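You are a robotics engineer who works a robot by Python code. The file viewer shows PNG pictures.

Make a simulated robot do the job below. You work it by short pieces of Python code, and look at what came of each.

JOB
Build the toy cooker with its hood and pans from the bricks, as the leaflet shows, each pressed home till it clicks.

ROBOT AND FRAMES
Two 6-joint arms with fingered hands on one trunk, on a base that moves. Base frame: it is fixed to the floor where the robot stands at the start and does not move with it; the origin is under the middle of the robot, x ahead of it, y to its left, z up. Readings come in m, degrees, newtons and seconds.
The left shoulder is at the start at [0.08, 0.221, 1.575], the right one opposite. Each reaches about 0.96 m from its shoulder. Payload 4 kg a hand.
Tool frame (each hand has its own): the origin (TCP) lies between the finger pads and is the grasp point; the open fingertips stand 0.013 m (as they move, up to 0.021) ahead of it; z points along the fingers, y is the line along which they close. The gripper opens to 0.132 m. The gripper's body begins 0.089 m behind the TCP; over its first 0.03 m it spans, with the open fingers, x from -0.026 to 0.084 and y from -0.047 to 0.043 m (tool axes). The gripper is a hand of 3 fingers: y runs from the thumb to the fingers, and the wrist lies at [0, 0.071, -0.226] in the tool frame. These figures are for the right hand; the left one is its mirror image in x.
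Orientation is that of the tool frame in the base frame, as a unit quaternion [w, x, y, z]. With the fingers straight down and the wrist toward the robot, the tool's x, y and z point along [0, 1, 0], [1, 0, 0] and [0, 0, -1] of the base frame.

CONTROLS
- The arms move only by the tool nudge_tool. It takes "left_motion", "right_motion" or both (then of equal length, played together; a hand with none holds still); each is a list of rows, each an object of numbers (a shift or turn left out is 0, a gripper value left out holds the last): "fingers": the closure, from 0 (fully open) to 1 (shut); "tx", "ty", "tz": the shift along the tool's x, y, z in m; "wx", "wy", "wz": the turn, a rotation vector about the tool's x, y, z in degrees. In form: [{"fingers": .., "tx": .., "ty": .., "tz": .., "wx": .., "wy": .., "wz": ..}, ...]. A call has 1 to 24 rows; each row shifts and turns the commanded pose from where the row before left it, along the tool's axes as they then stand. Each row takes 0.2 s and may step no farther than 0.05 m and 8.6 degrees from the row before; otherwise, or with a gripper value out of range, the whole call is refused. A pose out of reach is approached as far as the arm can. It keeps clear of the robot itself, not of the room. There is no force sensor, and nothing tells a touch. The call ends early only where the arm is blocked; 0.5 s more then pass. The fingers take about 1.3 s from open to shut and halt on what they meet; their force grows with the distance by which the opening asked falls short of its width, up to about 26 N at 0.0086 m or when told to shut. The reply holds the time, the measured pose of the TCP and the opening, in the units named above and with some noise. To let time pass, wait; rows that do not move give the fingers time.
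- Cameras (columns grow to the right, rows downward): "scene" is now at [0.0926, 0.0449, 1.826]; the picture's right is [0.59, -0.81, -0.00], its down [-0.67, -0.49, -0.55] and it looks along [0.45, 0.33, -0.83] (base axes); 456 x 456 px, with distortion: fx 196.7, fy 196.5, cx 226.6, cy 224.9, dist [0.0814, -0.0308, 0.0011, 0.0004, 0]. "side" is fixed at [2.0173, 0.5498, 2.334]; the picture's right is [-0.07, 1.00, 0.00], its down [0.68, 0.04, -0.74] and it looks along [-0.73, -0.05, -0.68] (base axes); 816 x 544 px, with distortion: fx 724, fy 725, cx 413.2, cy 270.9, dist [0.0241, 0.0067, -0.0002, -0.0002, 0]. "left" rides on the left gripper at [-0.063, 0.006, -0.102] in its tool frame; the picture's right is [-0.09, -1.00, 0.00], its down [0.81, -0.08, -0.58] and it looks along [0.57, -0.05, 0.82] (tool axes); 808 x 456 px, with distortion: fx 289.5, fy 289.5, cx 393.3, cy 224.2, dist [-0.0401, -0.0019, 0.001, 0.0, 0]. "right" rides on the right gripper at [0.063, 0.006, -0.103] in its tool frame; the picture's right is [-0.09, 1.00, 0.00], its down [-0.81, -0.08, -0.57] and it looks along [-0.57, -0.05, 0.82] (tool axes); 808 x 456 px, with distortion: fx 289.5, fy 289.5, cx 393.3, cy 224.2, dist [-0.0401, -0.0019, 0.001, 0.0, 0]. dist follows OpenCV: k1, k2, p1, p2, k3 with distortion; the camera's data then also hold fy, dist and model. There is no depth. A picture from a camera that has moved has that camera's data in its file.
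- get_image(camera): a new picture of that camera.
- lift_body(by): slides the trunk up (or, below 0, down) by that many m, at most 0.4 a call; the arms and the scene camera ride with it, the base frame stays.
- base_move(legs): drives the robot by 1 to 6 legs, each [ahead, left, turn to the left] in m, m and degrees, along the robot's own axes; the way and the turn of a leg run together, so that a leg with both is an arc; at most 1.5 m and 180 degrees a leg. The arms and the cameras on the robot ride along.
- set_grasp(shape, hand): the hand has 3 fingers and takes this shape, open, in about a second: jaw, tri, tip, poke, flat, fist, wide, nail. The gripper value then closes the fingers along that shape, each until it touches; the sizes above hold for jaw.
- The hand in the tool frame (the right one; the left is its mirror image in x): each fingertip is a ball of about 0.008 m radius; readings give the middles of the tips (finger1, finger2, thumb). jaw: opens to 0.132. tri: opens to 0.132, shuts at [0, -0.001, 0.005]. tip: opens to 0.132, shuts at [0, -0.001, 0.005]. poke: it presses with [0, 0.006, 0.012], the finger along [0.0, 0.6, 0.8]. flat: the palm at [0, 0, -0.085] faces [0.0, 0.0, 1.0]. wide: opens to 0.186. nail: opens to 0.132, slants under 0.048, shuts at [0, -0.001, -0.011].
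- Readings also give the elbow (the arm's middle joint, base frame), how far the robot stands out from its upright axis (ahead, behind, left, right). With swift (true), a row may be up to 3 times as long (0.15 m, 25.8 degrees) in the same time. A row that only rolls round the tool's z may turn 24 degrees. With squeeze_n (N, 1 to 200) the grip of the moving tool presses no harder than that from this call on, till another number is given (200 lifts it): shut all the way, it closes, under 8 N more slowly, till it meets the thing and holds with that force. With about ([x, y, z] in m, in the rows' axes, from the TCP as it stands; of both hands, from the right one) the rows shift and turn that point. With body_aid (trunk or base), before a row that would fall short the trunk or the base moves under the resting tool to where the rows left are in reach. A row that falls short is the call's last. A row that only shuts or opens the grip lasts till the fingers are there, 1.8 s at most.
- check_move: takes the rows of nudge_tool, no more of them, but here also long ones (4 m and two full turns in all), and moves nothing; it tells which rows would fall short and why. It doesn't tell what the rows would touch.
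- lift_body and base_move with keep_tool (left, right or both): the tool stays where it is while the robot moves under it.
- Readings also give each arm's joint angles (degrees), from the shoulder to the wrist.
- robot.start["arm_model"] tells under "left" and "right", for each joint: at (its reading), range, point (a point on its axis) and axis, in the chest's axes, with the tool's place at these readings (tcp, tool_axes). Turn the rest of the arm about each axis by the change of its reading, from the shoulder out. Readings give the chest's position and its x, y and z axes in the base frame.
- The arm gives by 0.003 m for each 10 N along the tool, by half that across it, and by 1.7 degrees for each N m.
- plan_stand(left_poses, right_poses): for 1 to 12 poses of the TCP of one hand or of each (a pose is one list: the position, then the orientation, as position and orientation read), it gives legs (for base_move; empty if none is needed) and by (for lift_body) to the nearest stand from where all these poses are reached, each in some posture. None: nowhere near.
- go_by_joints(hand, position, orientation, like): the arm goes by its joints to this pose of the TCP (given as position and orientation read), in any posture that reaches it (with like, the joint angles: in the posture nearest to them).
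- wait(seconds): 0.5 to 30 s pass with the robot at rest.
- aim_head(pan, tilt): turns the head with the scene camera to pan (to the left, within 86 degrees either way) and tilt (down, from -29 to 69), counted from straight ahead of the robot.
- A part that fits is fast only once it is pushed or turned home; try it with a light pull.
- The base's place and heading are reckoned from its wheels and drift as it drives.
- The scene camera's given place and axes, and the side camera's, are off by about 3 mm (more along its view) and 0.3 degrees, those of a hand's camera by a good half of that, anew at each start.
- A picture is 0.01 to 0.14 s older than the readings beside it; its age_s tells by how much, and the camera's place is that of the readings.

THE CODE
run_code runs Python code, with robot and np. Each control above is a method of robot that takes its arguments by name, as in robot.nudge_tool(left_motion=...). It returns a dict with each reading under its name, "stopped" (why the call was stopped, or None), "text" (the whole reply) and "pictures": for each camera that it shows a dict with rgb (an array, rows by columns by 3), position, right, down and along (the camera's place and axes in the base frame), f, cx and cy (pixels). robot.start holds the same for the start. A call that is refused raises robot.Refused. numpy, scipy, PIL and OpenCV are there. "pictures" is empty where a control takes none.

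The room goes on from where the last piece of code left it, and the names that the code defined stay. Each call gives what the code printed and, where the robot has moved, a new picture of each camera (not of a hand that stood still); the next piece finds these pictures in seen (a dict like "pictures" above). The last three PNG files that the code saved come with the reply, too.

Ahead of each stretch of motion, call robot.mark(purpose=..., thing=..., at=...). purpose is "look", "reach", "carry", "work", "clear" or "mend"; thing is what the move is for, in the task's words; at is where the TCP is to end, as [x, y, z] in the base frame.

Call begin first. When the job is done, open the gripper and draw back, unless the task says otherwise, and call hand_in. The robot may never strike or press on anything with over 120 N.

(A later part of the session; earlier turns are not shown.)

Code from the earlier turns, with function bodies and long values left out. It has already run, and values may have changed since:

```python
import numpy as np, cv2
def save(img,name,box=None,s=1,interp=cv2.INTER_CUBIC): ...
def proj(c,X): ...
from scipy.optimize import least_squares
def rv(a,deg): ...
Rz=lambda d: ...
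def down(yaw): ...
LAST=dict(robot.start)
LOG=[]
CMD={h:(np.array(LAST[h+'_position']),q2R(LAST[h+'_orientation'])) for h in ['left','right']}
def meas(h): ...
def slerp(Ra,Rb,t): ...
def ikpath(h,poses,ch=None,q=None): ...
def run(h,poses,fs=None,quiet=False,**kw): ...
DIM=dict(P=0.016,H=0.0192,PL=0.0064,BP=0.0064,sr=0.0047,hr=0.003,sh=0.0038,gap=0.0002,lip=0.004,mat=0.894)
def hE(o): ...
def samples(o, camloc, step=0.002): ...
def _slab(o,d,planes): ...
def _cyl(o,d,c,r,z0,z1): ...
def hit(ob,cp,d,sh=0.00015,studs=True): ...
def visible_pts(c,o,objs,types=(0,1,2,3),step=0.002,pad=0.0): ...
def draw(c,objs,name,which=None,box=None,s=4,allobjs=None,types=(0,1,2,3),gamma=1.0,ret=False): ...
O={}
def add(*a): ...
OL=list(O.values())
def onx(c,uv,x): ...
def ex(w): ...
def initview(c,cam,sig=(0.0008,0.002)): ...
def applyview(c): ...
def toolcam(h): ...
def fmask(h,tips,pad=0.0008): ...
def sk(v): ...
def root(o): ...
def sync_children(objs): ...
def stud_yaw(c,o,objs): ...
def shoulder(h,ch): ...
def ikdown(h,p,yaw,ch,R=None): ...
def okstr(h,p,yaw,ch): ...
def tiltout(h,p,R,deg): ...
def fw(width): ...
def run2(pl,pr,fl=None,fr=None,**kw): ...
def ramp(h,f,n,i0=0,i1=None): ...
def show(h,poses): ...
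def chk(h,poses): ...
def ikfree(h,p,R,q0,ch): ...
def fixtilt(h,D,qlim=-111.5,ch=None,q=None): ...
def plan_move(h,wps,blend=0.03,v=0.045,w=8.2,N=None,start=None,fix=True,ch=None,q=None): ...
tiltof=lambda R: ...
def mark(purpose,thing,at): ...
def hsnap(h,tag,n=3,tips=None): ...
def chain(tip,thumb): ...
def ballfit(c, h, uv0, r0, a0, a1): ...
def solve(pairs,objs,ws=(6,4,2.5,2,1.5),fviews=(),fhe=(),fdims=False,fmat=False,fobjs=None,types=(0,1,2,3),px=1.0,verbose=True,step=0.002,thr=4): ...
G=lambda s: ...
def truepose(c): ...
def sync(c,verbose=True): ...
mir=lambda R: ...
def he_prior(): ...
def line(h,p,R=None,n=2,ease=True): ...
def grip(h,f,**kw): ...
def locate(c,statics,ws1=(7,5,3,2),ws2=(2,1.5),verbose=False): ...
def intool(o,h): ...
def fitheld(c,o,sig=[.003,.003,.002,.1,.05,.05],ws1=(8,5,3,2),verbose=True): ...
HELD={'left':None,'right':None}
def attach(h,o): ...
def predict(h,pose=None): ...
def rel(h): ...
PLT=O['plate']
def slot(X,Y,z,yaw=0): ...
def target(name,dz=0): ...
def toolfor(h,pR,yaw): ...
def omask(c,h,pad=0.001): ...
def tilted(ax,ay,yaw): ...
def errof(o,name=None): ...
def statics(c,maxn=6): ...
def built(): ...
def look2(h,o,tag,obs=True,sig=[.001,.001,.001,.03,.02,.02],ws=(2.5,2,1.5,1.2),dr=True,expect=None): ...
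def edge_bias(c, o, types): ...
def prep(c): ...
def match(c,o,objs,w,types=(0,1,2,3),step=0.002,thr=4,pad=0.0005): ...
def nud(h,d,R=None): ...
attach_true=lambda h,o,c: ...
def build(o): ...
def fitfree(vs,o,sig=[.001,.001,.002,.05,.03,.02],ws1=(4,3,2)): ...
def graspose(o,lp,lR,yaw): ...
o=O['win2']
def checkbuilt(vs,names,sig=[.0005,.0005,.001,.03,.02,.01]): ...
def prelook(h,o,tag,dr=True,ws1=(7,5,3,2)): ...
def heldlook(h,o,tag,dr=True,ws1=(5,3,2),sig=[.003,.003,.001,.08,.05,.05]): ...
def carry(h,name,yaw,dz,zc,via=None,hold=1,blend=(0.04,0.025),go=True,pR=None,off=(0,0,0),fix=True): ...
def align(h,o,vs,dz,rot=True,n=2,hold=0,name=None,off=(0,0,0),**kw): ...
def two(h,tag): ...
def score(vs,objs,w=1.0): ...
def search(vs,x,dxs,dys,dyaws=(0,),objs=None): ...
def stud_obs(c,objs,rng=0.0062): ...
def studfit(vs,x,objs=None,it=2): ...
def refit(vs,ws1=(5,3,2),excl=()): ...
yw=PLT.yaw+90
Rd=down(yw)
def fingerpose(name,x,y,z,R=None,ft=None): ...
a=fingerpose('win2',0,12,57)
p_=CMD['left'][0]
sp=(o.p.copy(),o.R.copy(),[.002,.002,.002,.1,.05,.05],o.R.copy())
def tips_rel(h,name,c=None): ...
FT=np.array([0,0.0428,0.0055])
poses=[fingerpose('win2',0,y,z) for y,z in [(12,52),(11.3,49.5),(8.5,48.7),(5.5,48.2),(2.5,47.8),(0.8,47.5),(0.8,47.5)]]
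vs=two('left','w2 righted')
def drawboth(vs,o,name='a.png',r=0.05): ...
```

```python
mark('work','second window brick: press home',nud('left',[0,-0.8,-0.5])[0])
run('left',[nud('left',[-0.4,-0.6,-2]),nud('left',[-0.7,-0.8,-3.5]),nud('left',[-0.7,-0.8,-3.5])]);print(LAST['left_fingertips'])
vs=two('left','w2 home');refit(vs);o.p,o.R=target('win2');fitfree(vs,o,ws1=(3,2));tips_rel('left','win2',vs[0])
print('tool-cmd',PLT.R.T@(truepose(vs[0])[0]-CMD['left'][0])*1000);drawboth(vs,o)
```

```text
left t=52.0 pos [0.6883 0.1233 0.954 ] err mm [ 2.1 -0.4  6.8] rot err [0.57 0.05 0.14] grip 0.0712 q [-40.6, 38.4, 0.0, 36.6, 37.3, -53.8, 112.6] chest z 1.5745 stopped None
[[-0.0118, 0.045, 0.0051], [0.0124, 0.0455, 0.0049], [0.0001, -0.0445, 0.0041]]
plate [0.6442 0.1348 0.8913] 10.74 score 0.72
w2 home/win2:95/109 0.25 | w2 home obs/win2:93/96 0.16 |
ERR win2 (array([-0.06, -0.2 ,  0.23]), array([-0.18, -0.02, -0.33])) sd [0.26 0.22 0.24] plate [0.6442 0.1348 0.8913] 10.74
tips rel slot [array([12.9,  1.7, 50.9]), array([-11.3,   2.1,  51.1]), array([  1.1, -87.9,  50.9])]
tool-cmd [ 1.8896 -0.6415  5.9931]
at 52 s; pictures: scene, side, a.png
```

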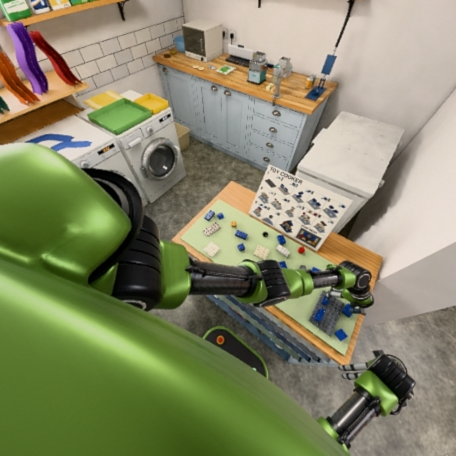

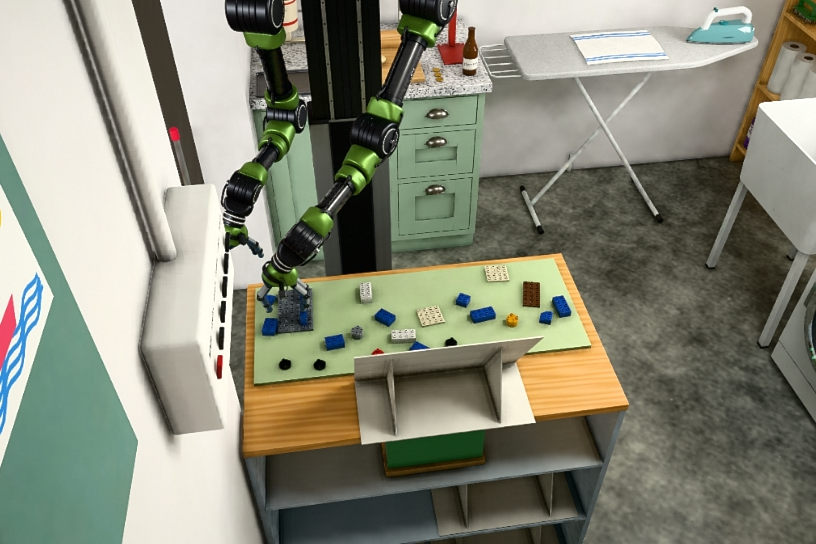

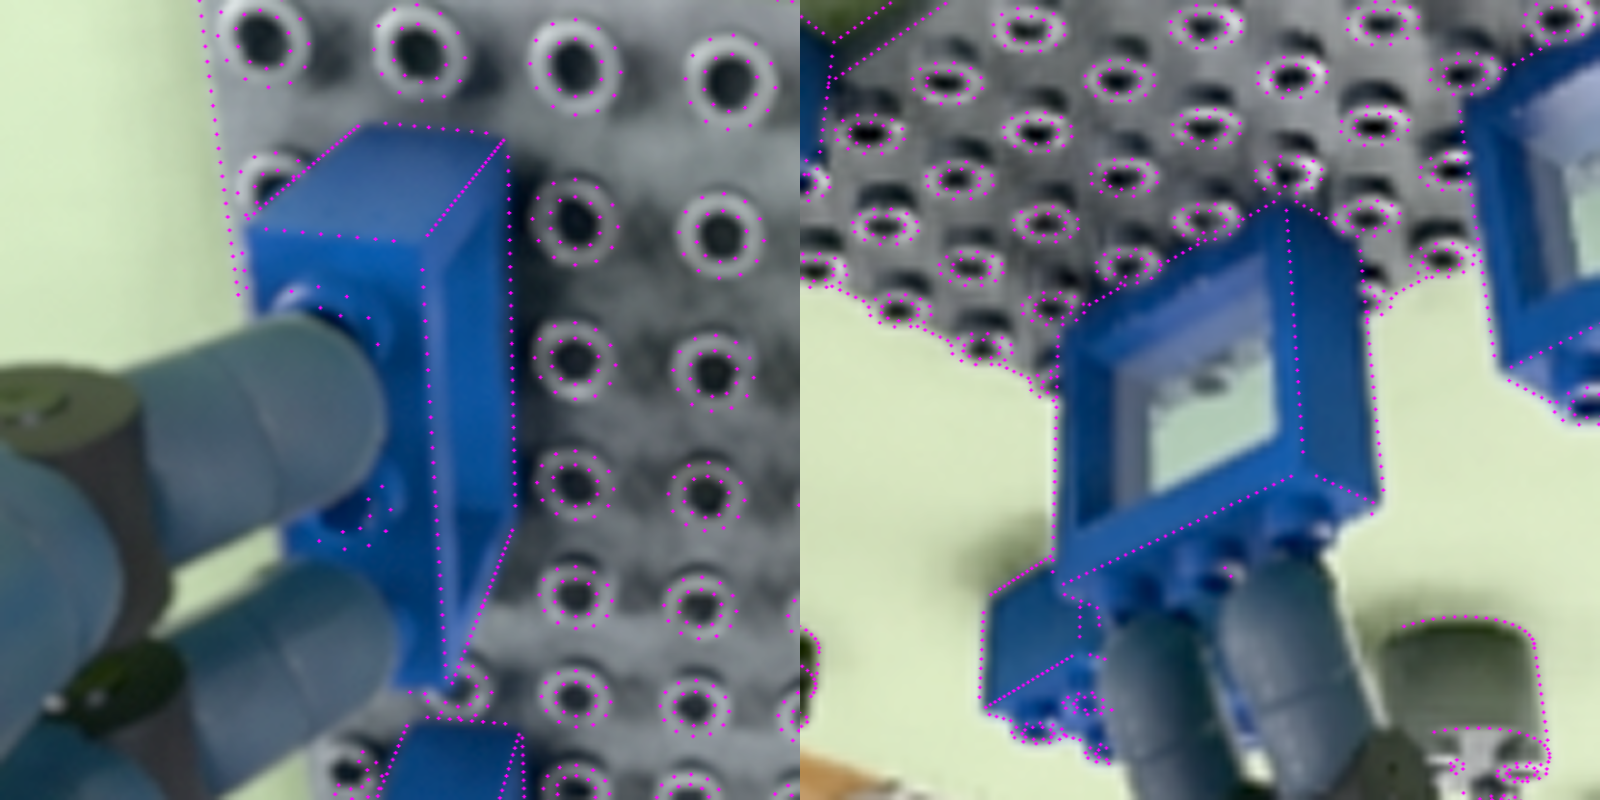

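```python
build(o)
def upright(yaw=180): return tilted(0,0,yaw)
def reach(h,o,g,Rg,width,zc,thing,hover=0.026,via=None,dyaw=0,lift=0.03,go=True,open_from=1,fix=True):
    p_,R_=CMD[h];d=g-p_;d[2]=0;d/=np.linalg.norm(d);hov=g+[0,0,hover];Rh=Rz(dyaw+1e-9)@Rg
    w=[(np.r_[p_[:2],max(zc,p_[2]+lift)],R_)]+(via or [])+[(np.r_[hov[:2]-d[:2]*0.01,max(zc,hov[2]+0.015)],Rh if dyaw==0 else Rz(dyaw)@Rh),(hov,Rh)]
    pl=plan_move(h,w,blend=[0.02]+[0.08]*len(via or [])+[0.035],v=0.042,fix=fix);pl.append(pl[-1])
    show(h,pl);Q,E=ikpath(h,pl+[(g+[0,0,hover/2],slerp(Rh,Rg,.5)),(g,Rg)]);print('at grasp q',Q[-1].round(0))
    if go and E.max()<5e-4:
        mark('reach',thing,g);run(h,pl,[None]*open_from+ramp(h,fw(width),len(pl)-open_from,0,max(2,len(pl)-open_from-4)));return True
    print('NOT RUN',E.round(4));return False
o=O['L1'];GL=(np.array([0,0,0.0205]),upright(90))
g,Rg=graspose(o,*GL,110)
if reach('left',o,g,Rg,0.078,0.98,'first long blue brick'):
    c2=hsnap('right','after w2');refit([c2]);checkbuilt([c2],['win1','win2'])
    c=prelook('left',o,'L1 pre')
```

```text
left 16 rows; max err 0.0000 q4 min 45 q6 min -94.5 q7 [115.  79.] bad rows [] z min 0.938
at grasp q [ 17.  24.   0.  53.  40. -86.  75.]
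left t=56.2 pos [0.6383 0.6516 0.9366] err mm [ 3.2  0.9 -1.2] rot err [-0.2  -0.15  0.03] grip 0.0776 q [16.9, 22.0, 0.0, 61.2, 39.8, -90.0, 79.3] chest z 1.5752 stopped None
plate [0.6443 0.1351 0.8913] 10.73 score 0.76
check win1 (array([-0.06,  0.11, -0.19]), array([-0.31,  0.34,  0.13])) sd z 0.36
check win2 (array([0.03, 0.02, 0.05]), array([-0.04, -0.05, -0.  ])) sd z 0.34
L1 pre/L1:308/317 0.23 |
L1 [0.6351 0.6507 0.8913] yaw 110.70 moved mm [-0.  0.  0.] deg -0.0 dl [-0.3  0.1  0.4 -1.2 -0.7  0.3]
true-cmd mm [ 2.    0.84 -0.85] deg [-0.23 -0.03  0.02] | true-meas [-1.2  -0.09  0.31]
at 56 s; pictures: scene, left, side, a.png
```

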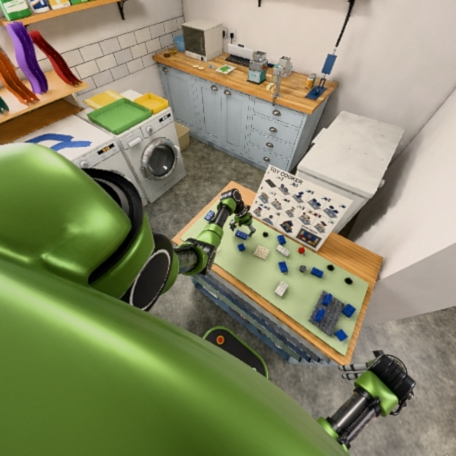

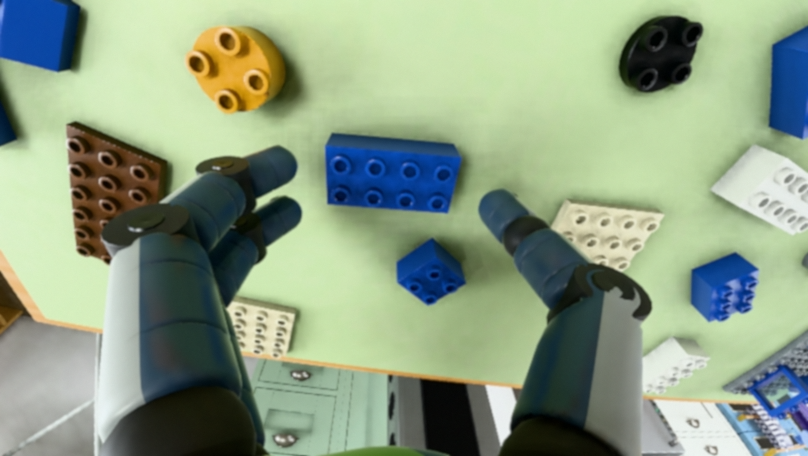

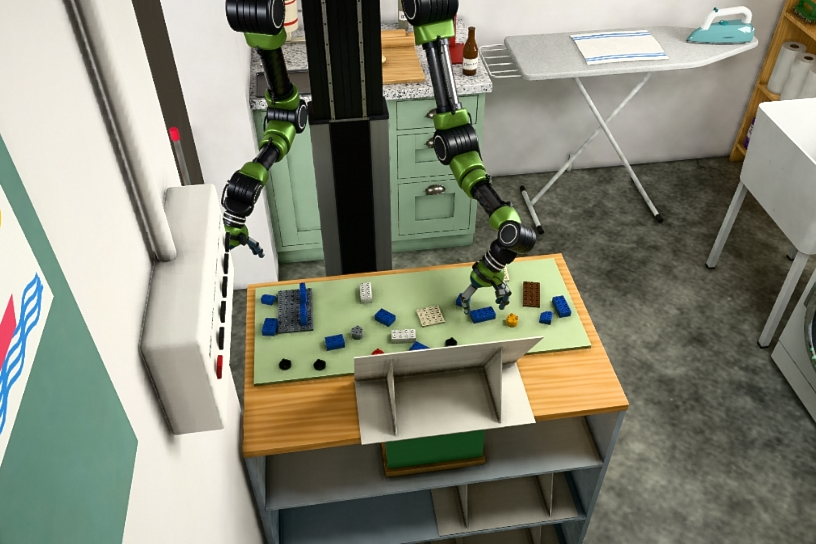

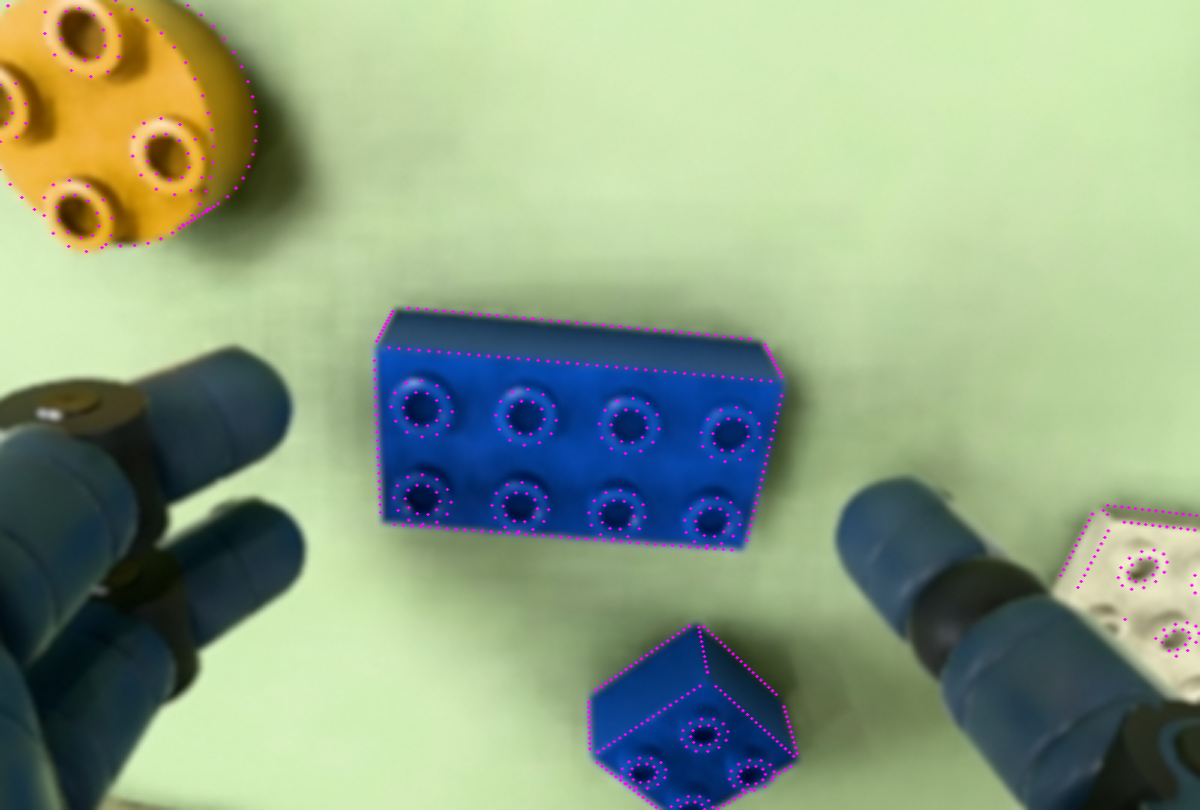

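```python
def descend(h,o,spec,yaw,tol=0.0008,n=3,check=True):
    g,Rg=graspose(o,*spec,yaw);run(h,line(h,g,Rg,n),quiet=True)
    if check:
        c=prelook(h,o,o.name+' down',dr=False,ws1=(3,2));g,Rg=graspose(o,*spec,yaw);e=CMD[h][1].T@(g-CMD[h][0]);print('grasp error in tool mm',(e*1000).round(2))
        if max(abs(e[0]),abs(e[2]))>tol or abs(e[1])>0.002: return [(g,Rg)]
    return []
def close(h,pre,squeeze,f=1.0):
    run(h,pre+[(pre or [CMD[h]])[-1]],[None]*len(pre)+[f],squeeze_n=squeeze);print(LAST[h+'_fingertips'])
def liftcheck(h,o,spec,tag,dz=0.028,dyaw=0):
    p_,R_=CMD[h];HELD[h]=(o,np.array(spec[0]),R_.T@o.R)
    run(h,[(p_+[0,0,dz*t],Rz(dyaw*t*t+1e-9)@R_) for t in (0.25,0.7,1.0)]);print(LAST[h+'_fingertips'])
    predict(h,meas(h));return heldlook(h,o,tag,ws1=(6,4,3,2),sig=[.003,.003,.003,.05,.05,.05])
pre=descend('left',o,GL,110);close('left',pre,22)
if LAST['left_grip_width']>0.045:
    mark('carry','first long blue brick',target('L1')[0]+[0,0,0.02]);c=liftcheck('left',o,GL,'L1 lifted')
```

```text
L1 down/L1:313/317 0.20 |
L1 [0.6351 0.6508 0.8913] yaw 110.69 moved mm [0.  0.1 0. ] deg -0.0 dl [ 0.6 -0.4  0.5  0.1 -0.7  0.9]
true-cmd mm [-0.15 -1.06 -0.49] deg [-0.26 -0.03  0.03] | true-meas [-0.4   0.14  0.08]
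grasp error in tool mm [-0.57  1.01 -0.49]
left t=58.6 pos [0.6344 0.6503 0.913 ] err mm [-0.5  0.7  1.7] rot err [ 0.17 -0.11  0.01] grip 0.0563 q [16.9, 22.9, 0.0, 55.8, 39.8, -86.4, 76.4] chest z 1.5761 stopped None
[[-0.0119, 0.0356, 0.0055], [0.0123, 0.0358, 0.0062], [-0.0001, -0.0385, 0.0042]]
left t=59.8 pos [0.6337 0.6497 0.9389] err mm [-1.2  0.1 -0.4] rot err [ 0.44  0.29 -0.11] grip 0.0474 q [16.7, 21.2, 0.0, 62.9, 39.3, -90.6, 80.2] chest z 1.5752 stopped None
[[-0.0126, 0.021, 0.0044], [0.0121, 0.0204, 0.0041], [-0.0004, -0.0439, 0.0041]]
L1 lifted/L1:129/232 0.74 |
moved [-0.4 -0.4 -1.7] [ 2.3 -2.1 -0.5]
true-cmd mm [-1.54 -0.57 -0.42] deg [ 0.39  0.33 -0.04] | true-meas [-0.34 -0.63 -0.04]
L1 in tool mm [-0.09  0.21 22.14] z-axis tilt [-2.21 -2.35] yaw 90.63
at 60 s; pictures: scene, left, side, a.png
```

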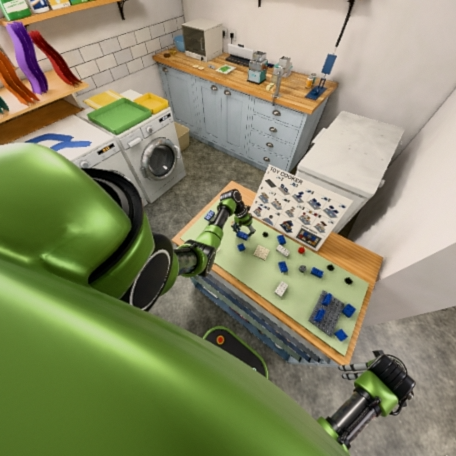

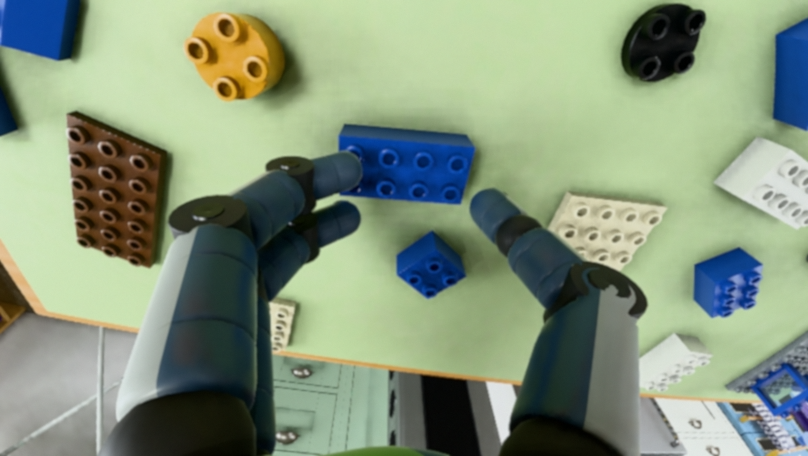

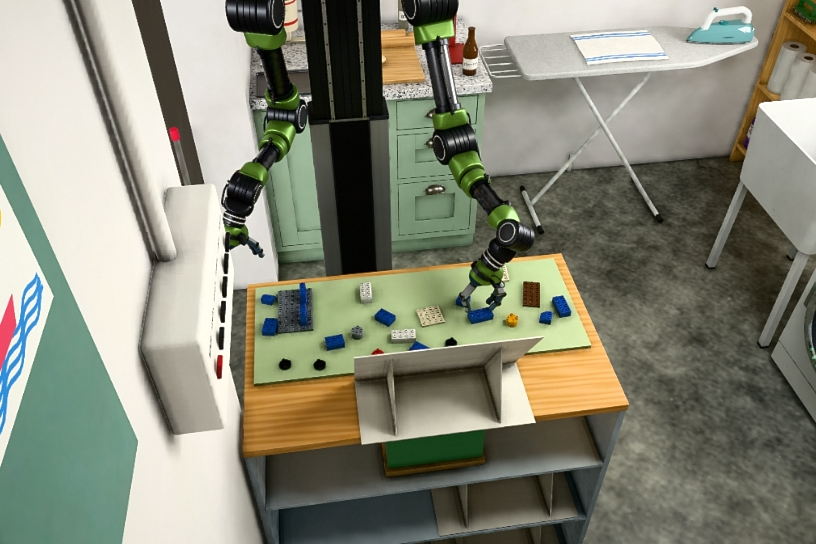

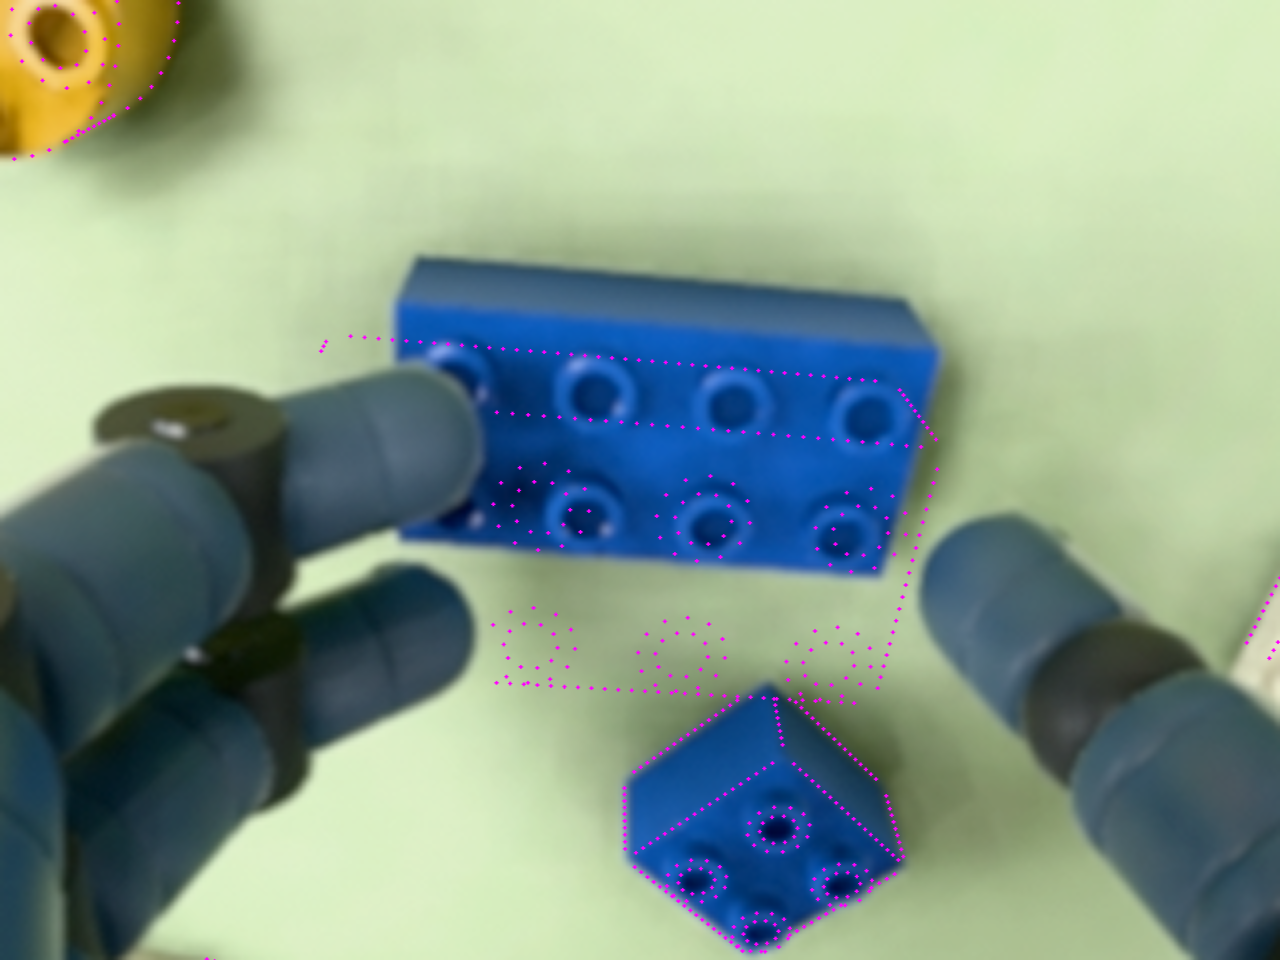

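```python
HELD['left']=None;o.state='mat';o.p=np.array([0.6351,0.6508,DIM['mat']]);o.R=Rz(110.7)
search([c],o,[-10,-6],[-3,2])
solve([(c,[o])],OL,ws=(2,1.5),fobjs={o:None});print(o.p,o.yaw)
GL=(np.array([0,0,0.0158]),upright(90));g,Rg=graspose(o,*GL,110)
mark('mend','first long blue brick: grip it again, lower',g)
p_=CMD['left'][0];a=np.r_[g[:2],p_[2]-0.002]
run('left',[((p_+a)/2,Rg),(a,Rg),(a*.6+g*.4,Rg),(a*.2+g*.8,Rg),(g,Rg)],[fw(0.078)]*5,quiet=True);print(LAST['left_fingertips'])
c=prelook('left',o,'L1 down2',dr=False,ws1=(3,2));g,Rg=graspose(o,*GL,110);e=CMD['left'][1].T@(g-CMD['left'][0]);print(e*1000)
close('left',[(g,Rg)] if np.abs(e).max()>0.001 else [],6)
c=hsnap('left','L1 g6');c['st']=[x for x in statics(c,7) if x is not o];locate(c,c['st']);fitheld(c,o,ws1=(5,3,2))
def tips_obj(h,o,c):
    p,R=truepose(c);print('tips in brick frame',[(o.R.T@(p+R@np.array(t)-o.p)*1000).round(1) for t in LAST[h+'_fingertips']],'tool-cmd',((p-CMD[h][0])*1000).round(1))
tips_obj('left',o,c);draw(c,OL,'a.png',box=(240,90,560,290),s=5,gamma=0.8)
```

```text
search L1 0.79 [0.6377 0.6445 0.8913] 111.0
L1 lifted/L1:267/277 0.19 |
[0.6377 0.6446 0.8913] 110.90061945735951
[[-0.0121, 0.0467, 0.0056], [0.0119, 0.0454, 0.0052], [-0.0003, -0.0473, 0.0036]]
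L1 down2/L1:310/317 0.21 |
L1 [0.6377 0.6447 0.8913] yaw 111.02 moved mm [-0.   0.1 -0. ] deg 0.1 dl [ 0.3  0.6  1.  -0.2  0.4  0. ]
true-cmd mm [ 1.19 -0.23  0.52] deg [-0.29  0.02 -0.21] | true-meas [ 1.06 -0.72  0.19]
[1.0018 0.7195 0.5188]
left t=62.8 pos [0.6384 0.6472 0.9099] err mm [0.7 2.5 2.8] rot err [ 0.06 -0.34  0.19] grip 0.0562 q [16.3, 22.9, 0.0, 55.1, 39.8, -84.9, 76.6] chest z 1.5751 stopped None
[[-0.0115, 0.036, 0.0069], [0.0125, 0.0358, 0.0057], [-0.0006, -0.038, 0.0039]]
L1 g6/L1:261/265 0.18 |
tips in brick frame [array([ 35.9, -12.4,  11.8]), array([35.9, 11.6, 12.6]), array([-38. ,  -0.8,  14.4])] tool-cmd [0.  1.2 2.4]
at 63 s; pictures: scene, left, side, a.png
```

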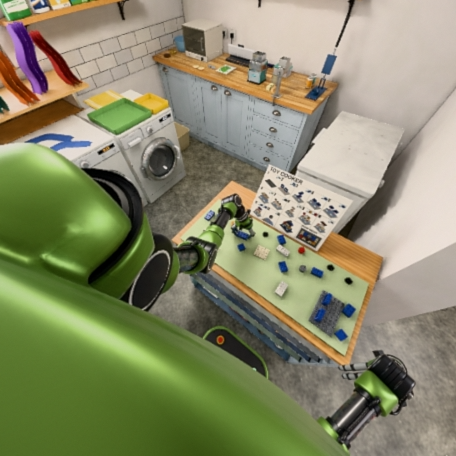

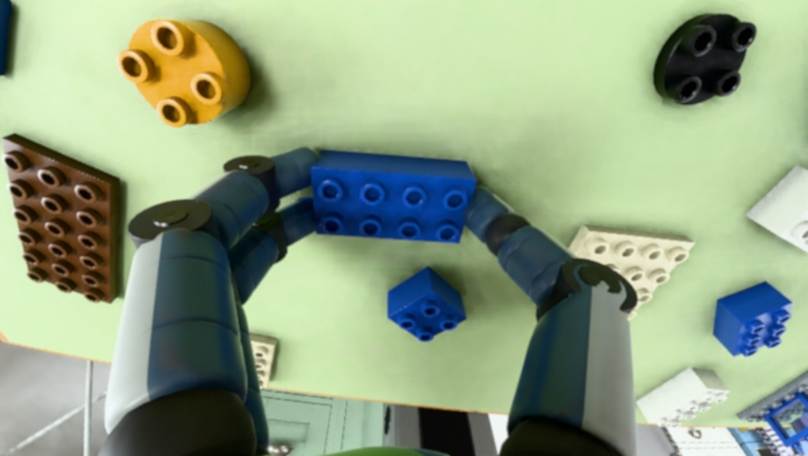

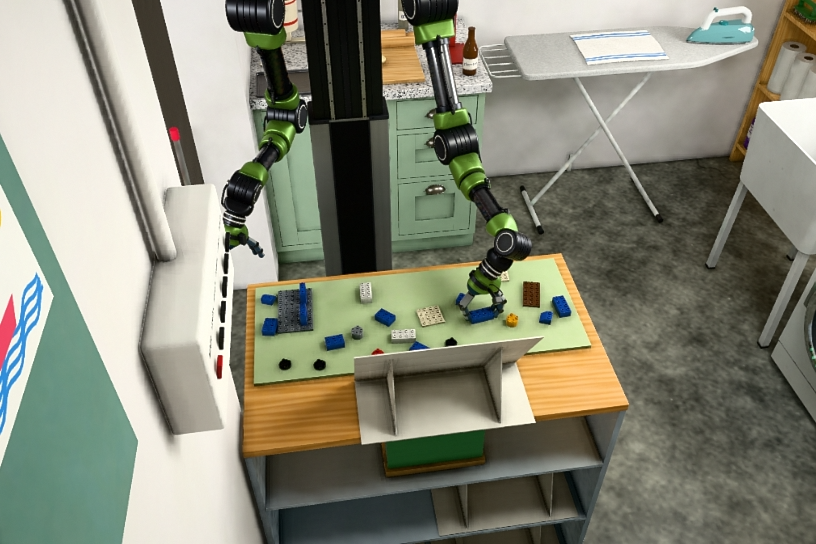

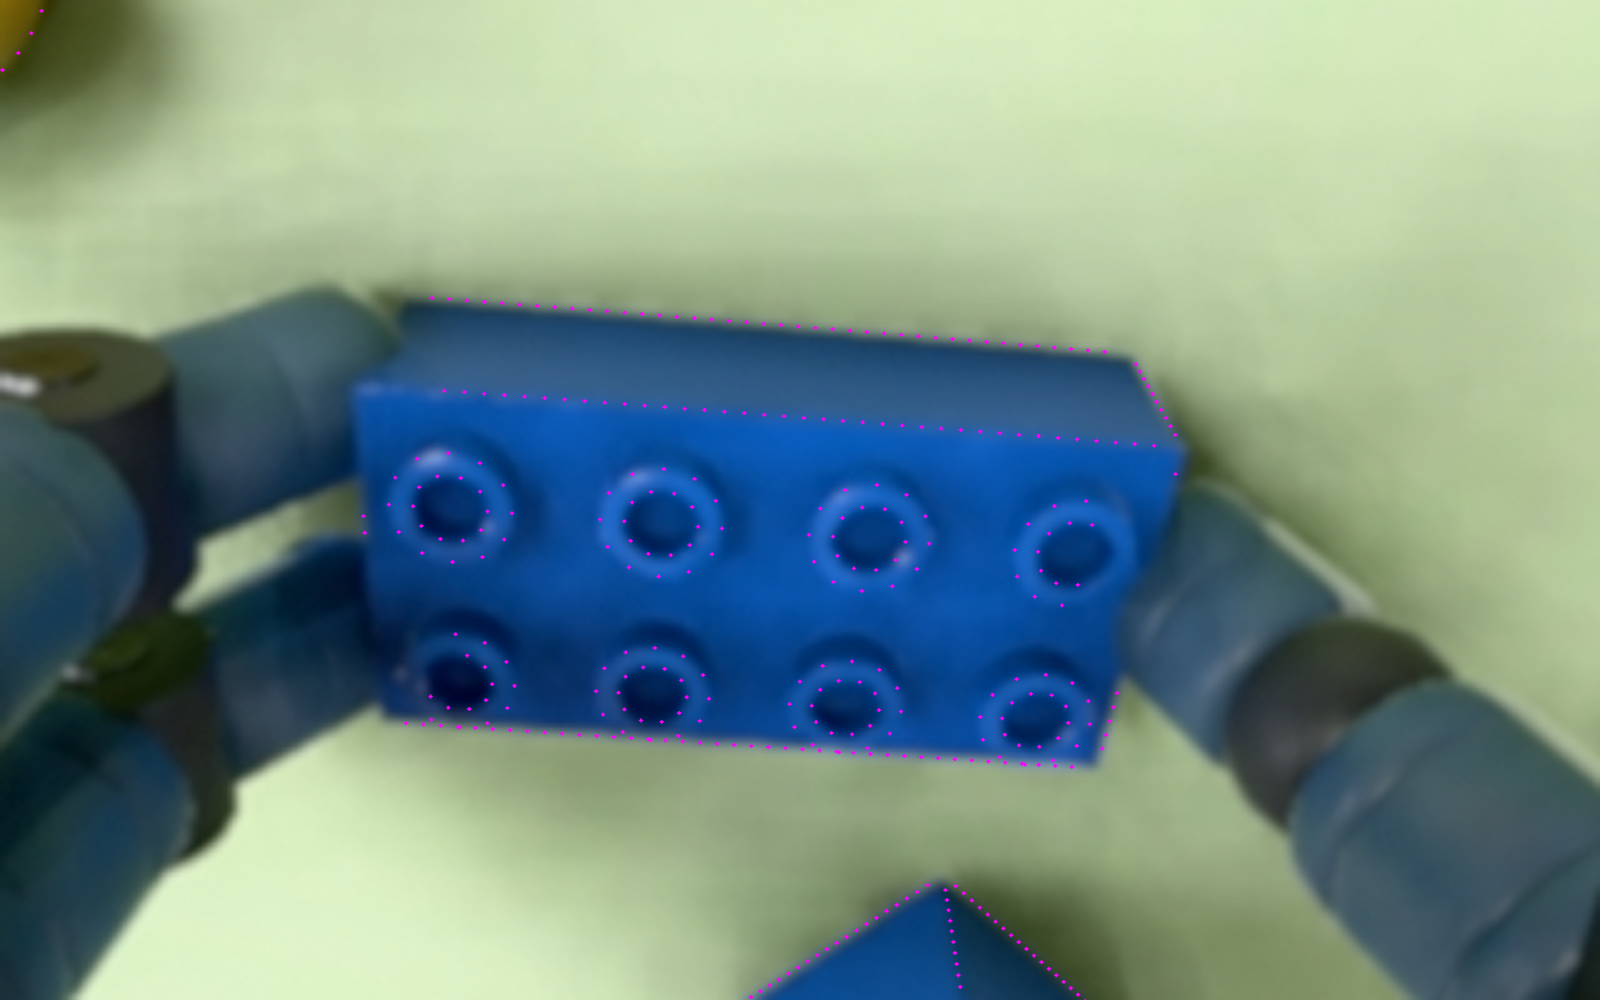

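```python
attach_true('left',o,c);o.state='held';rel('left')
p_,R_=CMD['left']
run('left',[(p_+[0,0,0.002],R_),(p_+[0,0,0.005],R_),(p_+[0,0,0.008],R_),(p_+[0,0,0.008],R_)],[1.0]*4,squeeze_n=15);print(LAST['left_fingertips'])
predict('left',meas('left'));c=heldlook('left',o,'L1 up5',ws1=(6,4,3,2),sig=[.003,.003,.003,.05,.05,.05]);tips_obj('left',o,c)
save(c['rgb'],'b.png',(230,110,560,270),5,cv2.INTER_LANCZOS4)
```

```text
L1 in tool mm [ 0.77 -0.03 18.39] z-axis tilt [-0.88  0.12] yaw 89.48
left t=64.2 pos [0.6373 0.6468 0.9195] err mm [-0.4  2.1  4.4] rot err [-0.03 -0.47  0.3 ] grip 0.0518 q [16.4, 22.3, 0.0, 57.7, 40.0, -86.5, 77.8] chest z 1.5756 stopped None
[[-0.012, 0.0235, 0.0051], [0.0118, 0.023, 0.0051], [0.0004, -0.0459, 0.0043]]
L1 up5/L1:90/232 0.63 |
moved [-0.1  1.   0. ] [-0.7  0.1 -0.5]
true-cmd mm [-1.11  1.61  4.8 ] deg [-0.   -0.5   0.23] | true-meas [-0.75 -0.49  0.37]
L1 in tool mm [-0.36  1.09 18.72] z-axis tilt [-0.21  0.25] yaw 89.94
tips in brick frame [array([ 22.3, -11.6,  13.8]), array([21.9, 12.2, 13.7]), array([-47. ,   0.9,  14.2])] tool-cmd [0. 0. 0.]
at 64 s; pictures: scene, left, side, a.png, b.png
```

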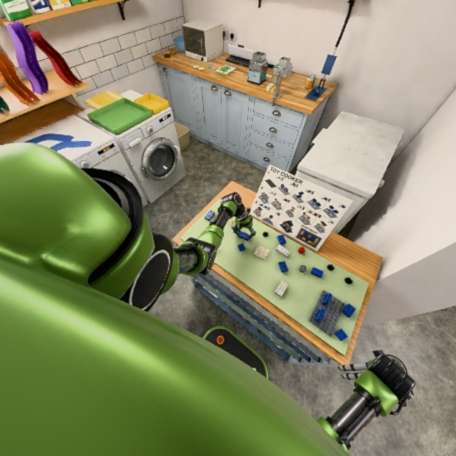

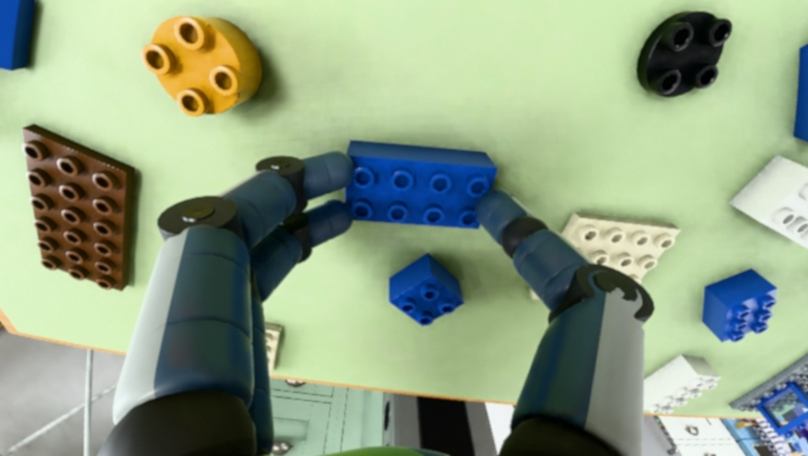

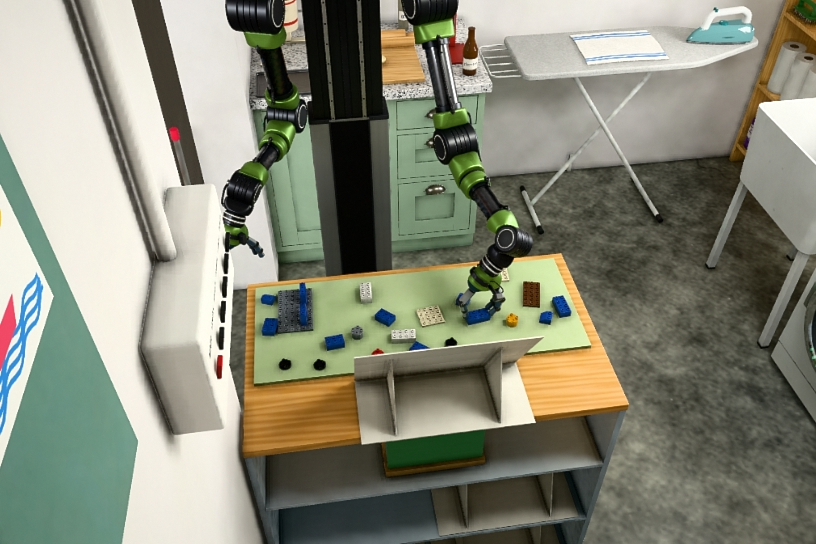

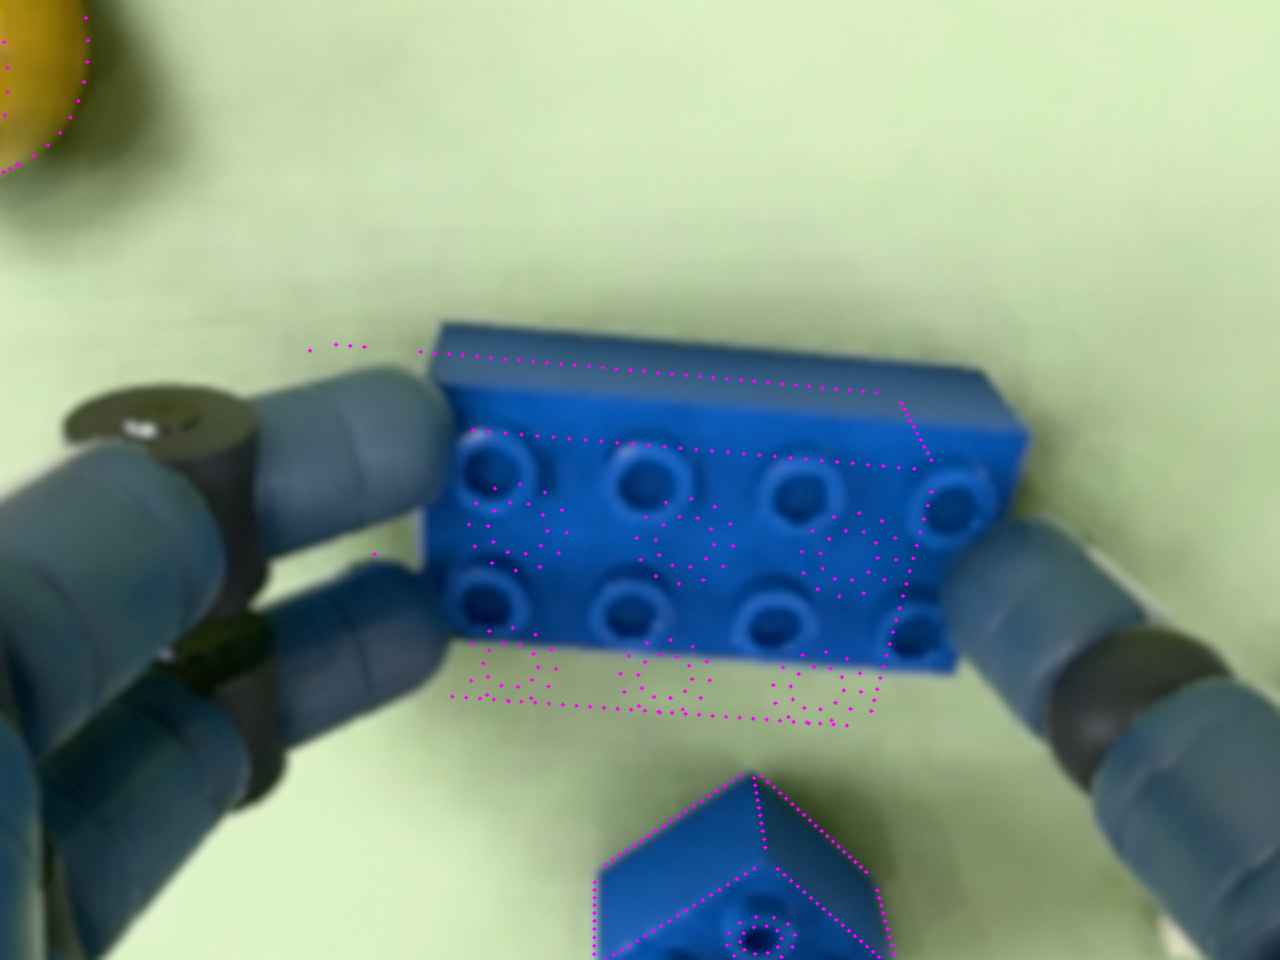

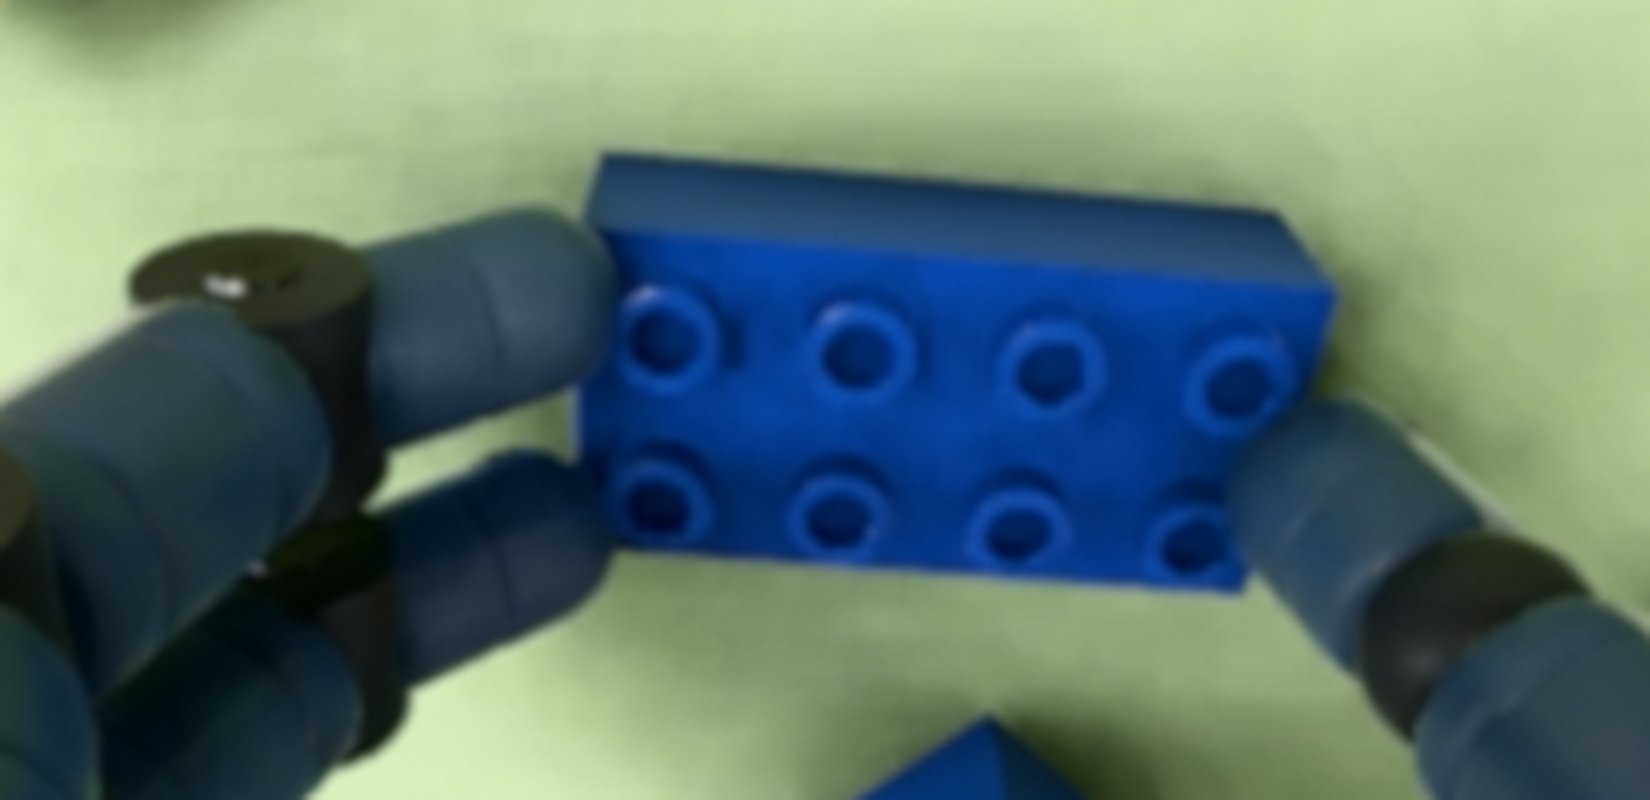

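```python
HELD['left']=None;o.state='mat';CMD['left']=c['cmd'];o.p=np.array([0.6377,0.6447,DIM['mat']]);o.R=Rz(111)
search([c],o,[-13,-9],[-2,2]);sp=(o.p.copy(),o.R.copy(),[.002,.002,.002,.05,.05,.05],o.R.copy());solve([(c,[o])],OL,ws=(2,1.5),fobjs={o:sp});print(o.p,o.yaw,o.R[:,2])
tips_obj('left',o,c)
cg=[v for v in LOG if v.get('tag')=='L1 g6'][0]
a=cv2.resize((255*(cg['rgb'][130:260,250:380]/255.)**0.7).astype(np.uint8),None,fx=6,fy=6,interpolation=cv2.INTER_LANCZOS4);b=cv2.resize((255*(cg['rgb'][150:280,420:550]/255.)**0.7).astype(np.uint8),None,fx=6,fy=6,interpolation=cv2.INTER_LANCZOS4)
save(np.concatenate([a,b],1),'a.png')
c2=[v for v in LOG if v.get('tag')=='w2 above obs'][0];save((255*(c2['rgb']/255.)**0.7).astype(np.uint8),'b.png',(300,300,470,440),9,cv2.INTER_LANCZOS4)
c2=[v for v in LOG if v.get('tag')=='w1 pressed obs'][0];save((255*(c2['rgb']/255.)**0.7).astype(np.uint8),'c.png',(430,340,560,440),10,cv2.INTER_LANCZOS4)
```

```text
search L1 0.73 [0.6418 0.6358 0.8913] 110.8
L1 up5/L1:263/266 0.16 |
[0.6415 0.6359 0.8909] 111.43313258640619 [0.0051 0.0058 1.    ]
tips in brick frame [array([ 34.9, -11.2,  24.1]), array([34.5, 12.6, 23.7]), array([-34.5,   1.5,  24.7])] tool-cmd [-1.1  1.6  4.8]
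at 64 s; pictures: a.png, b.png, c.png
```

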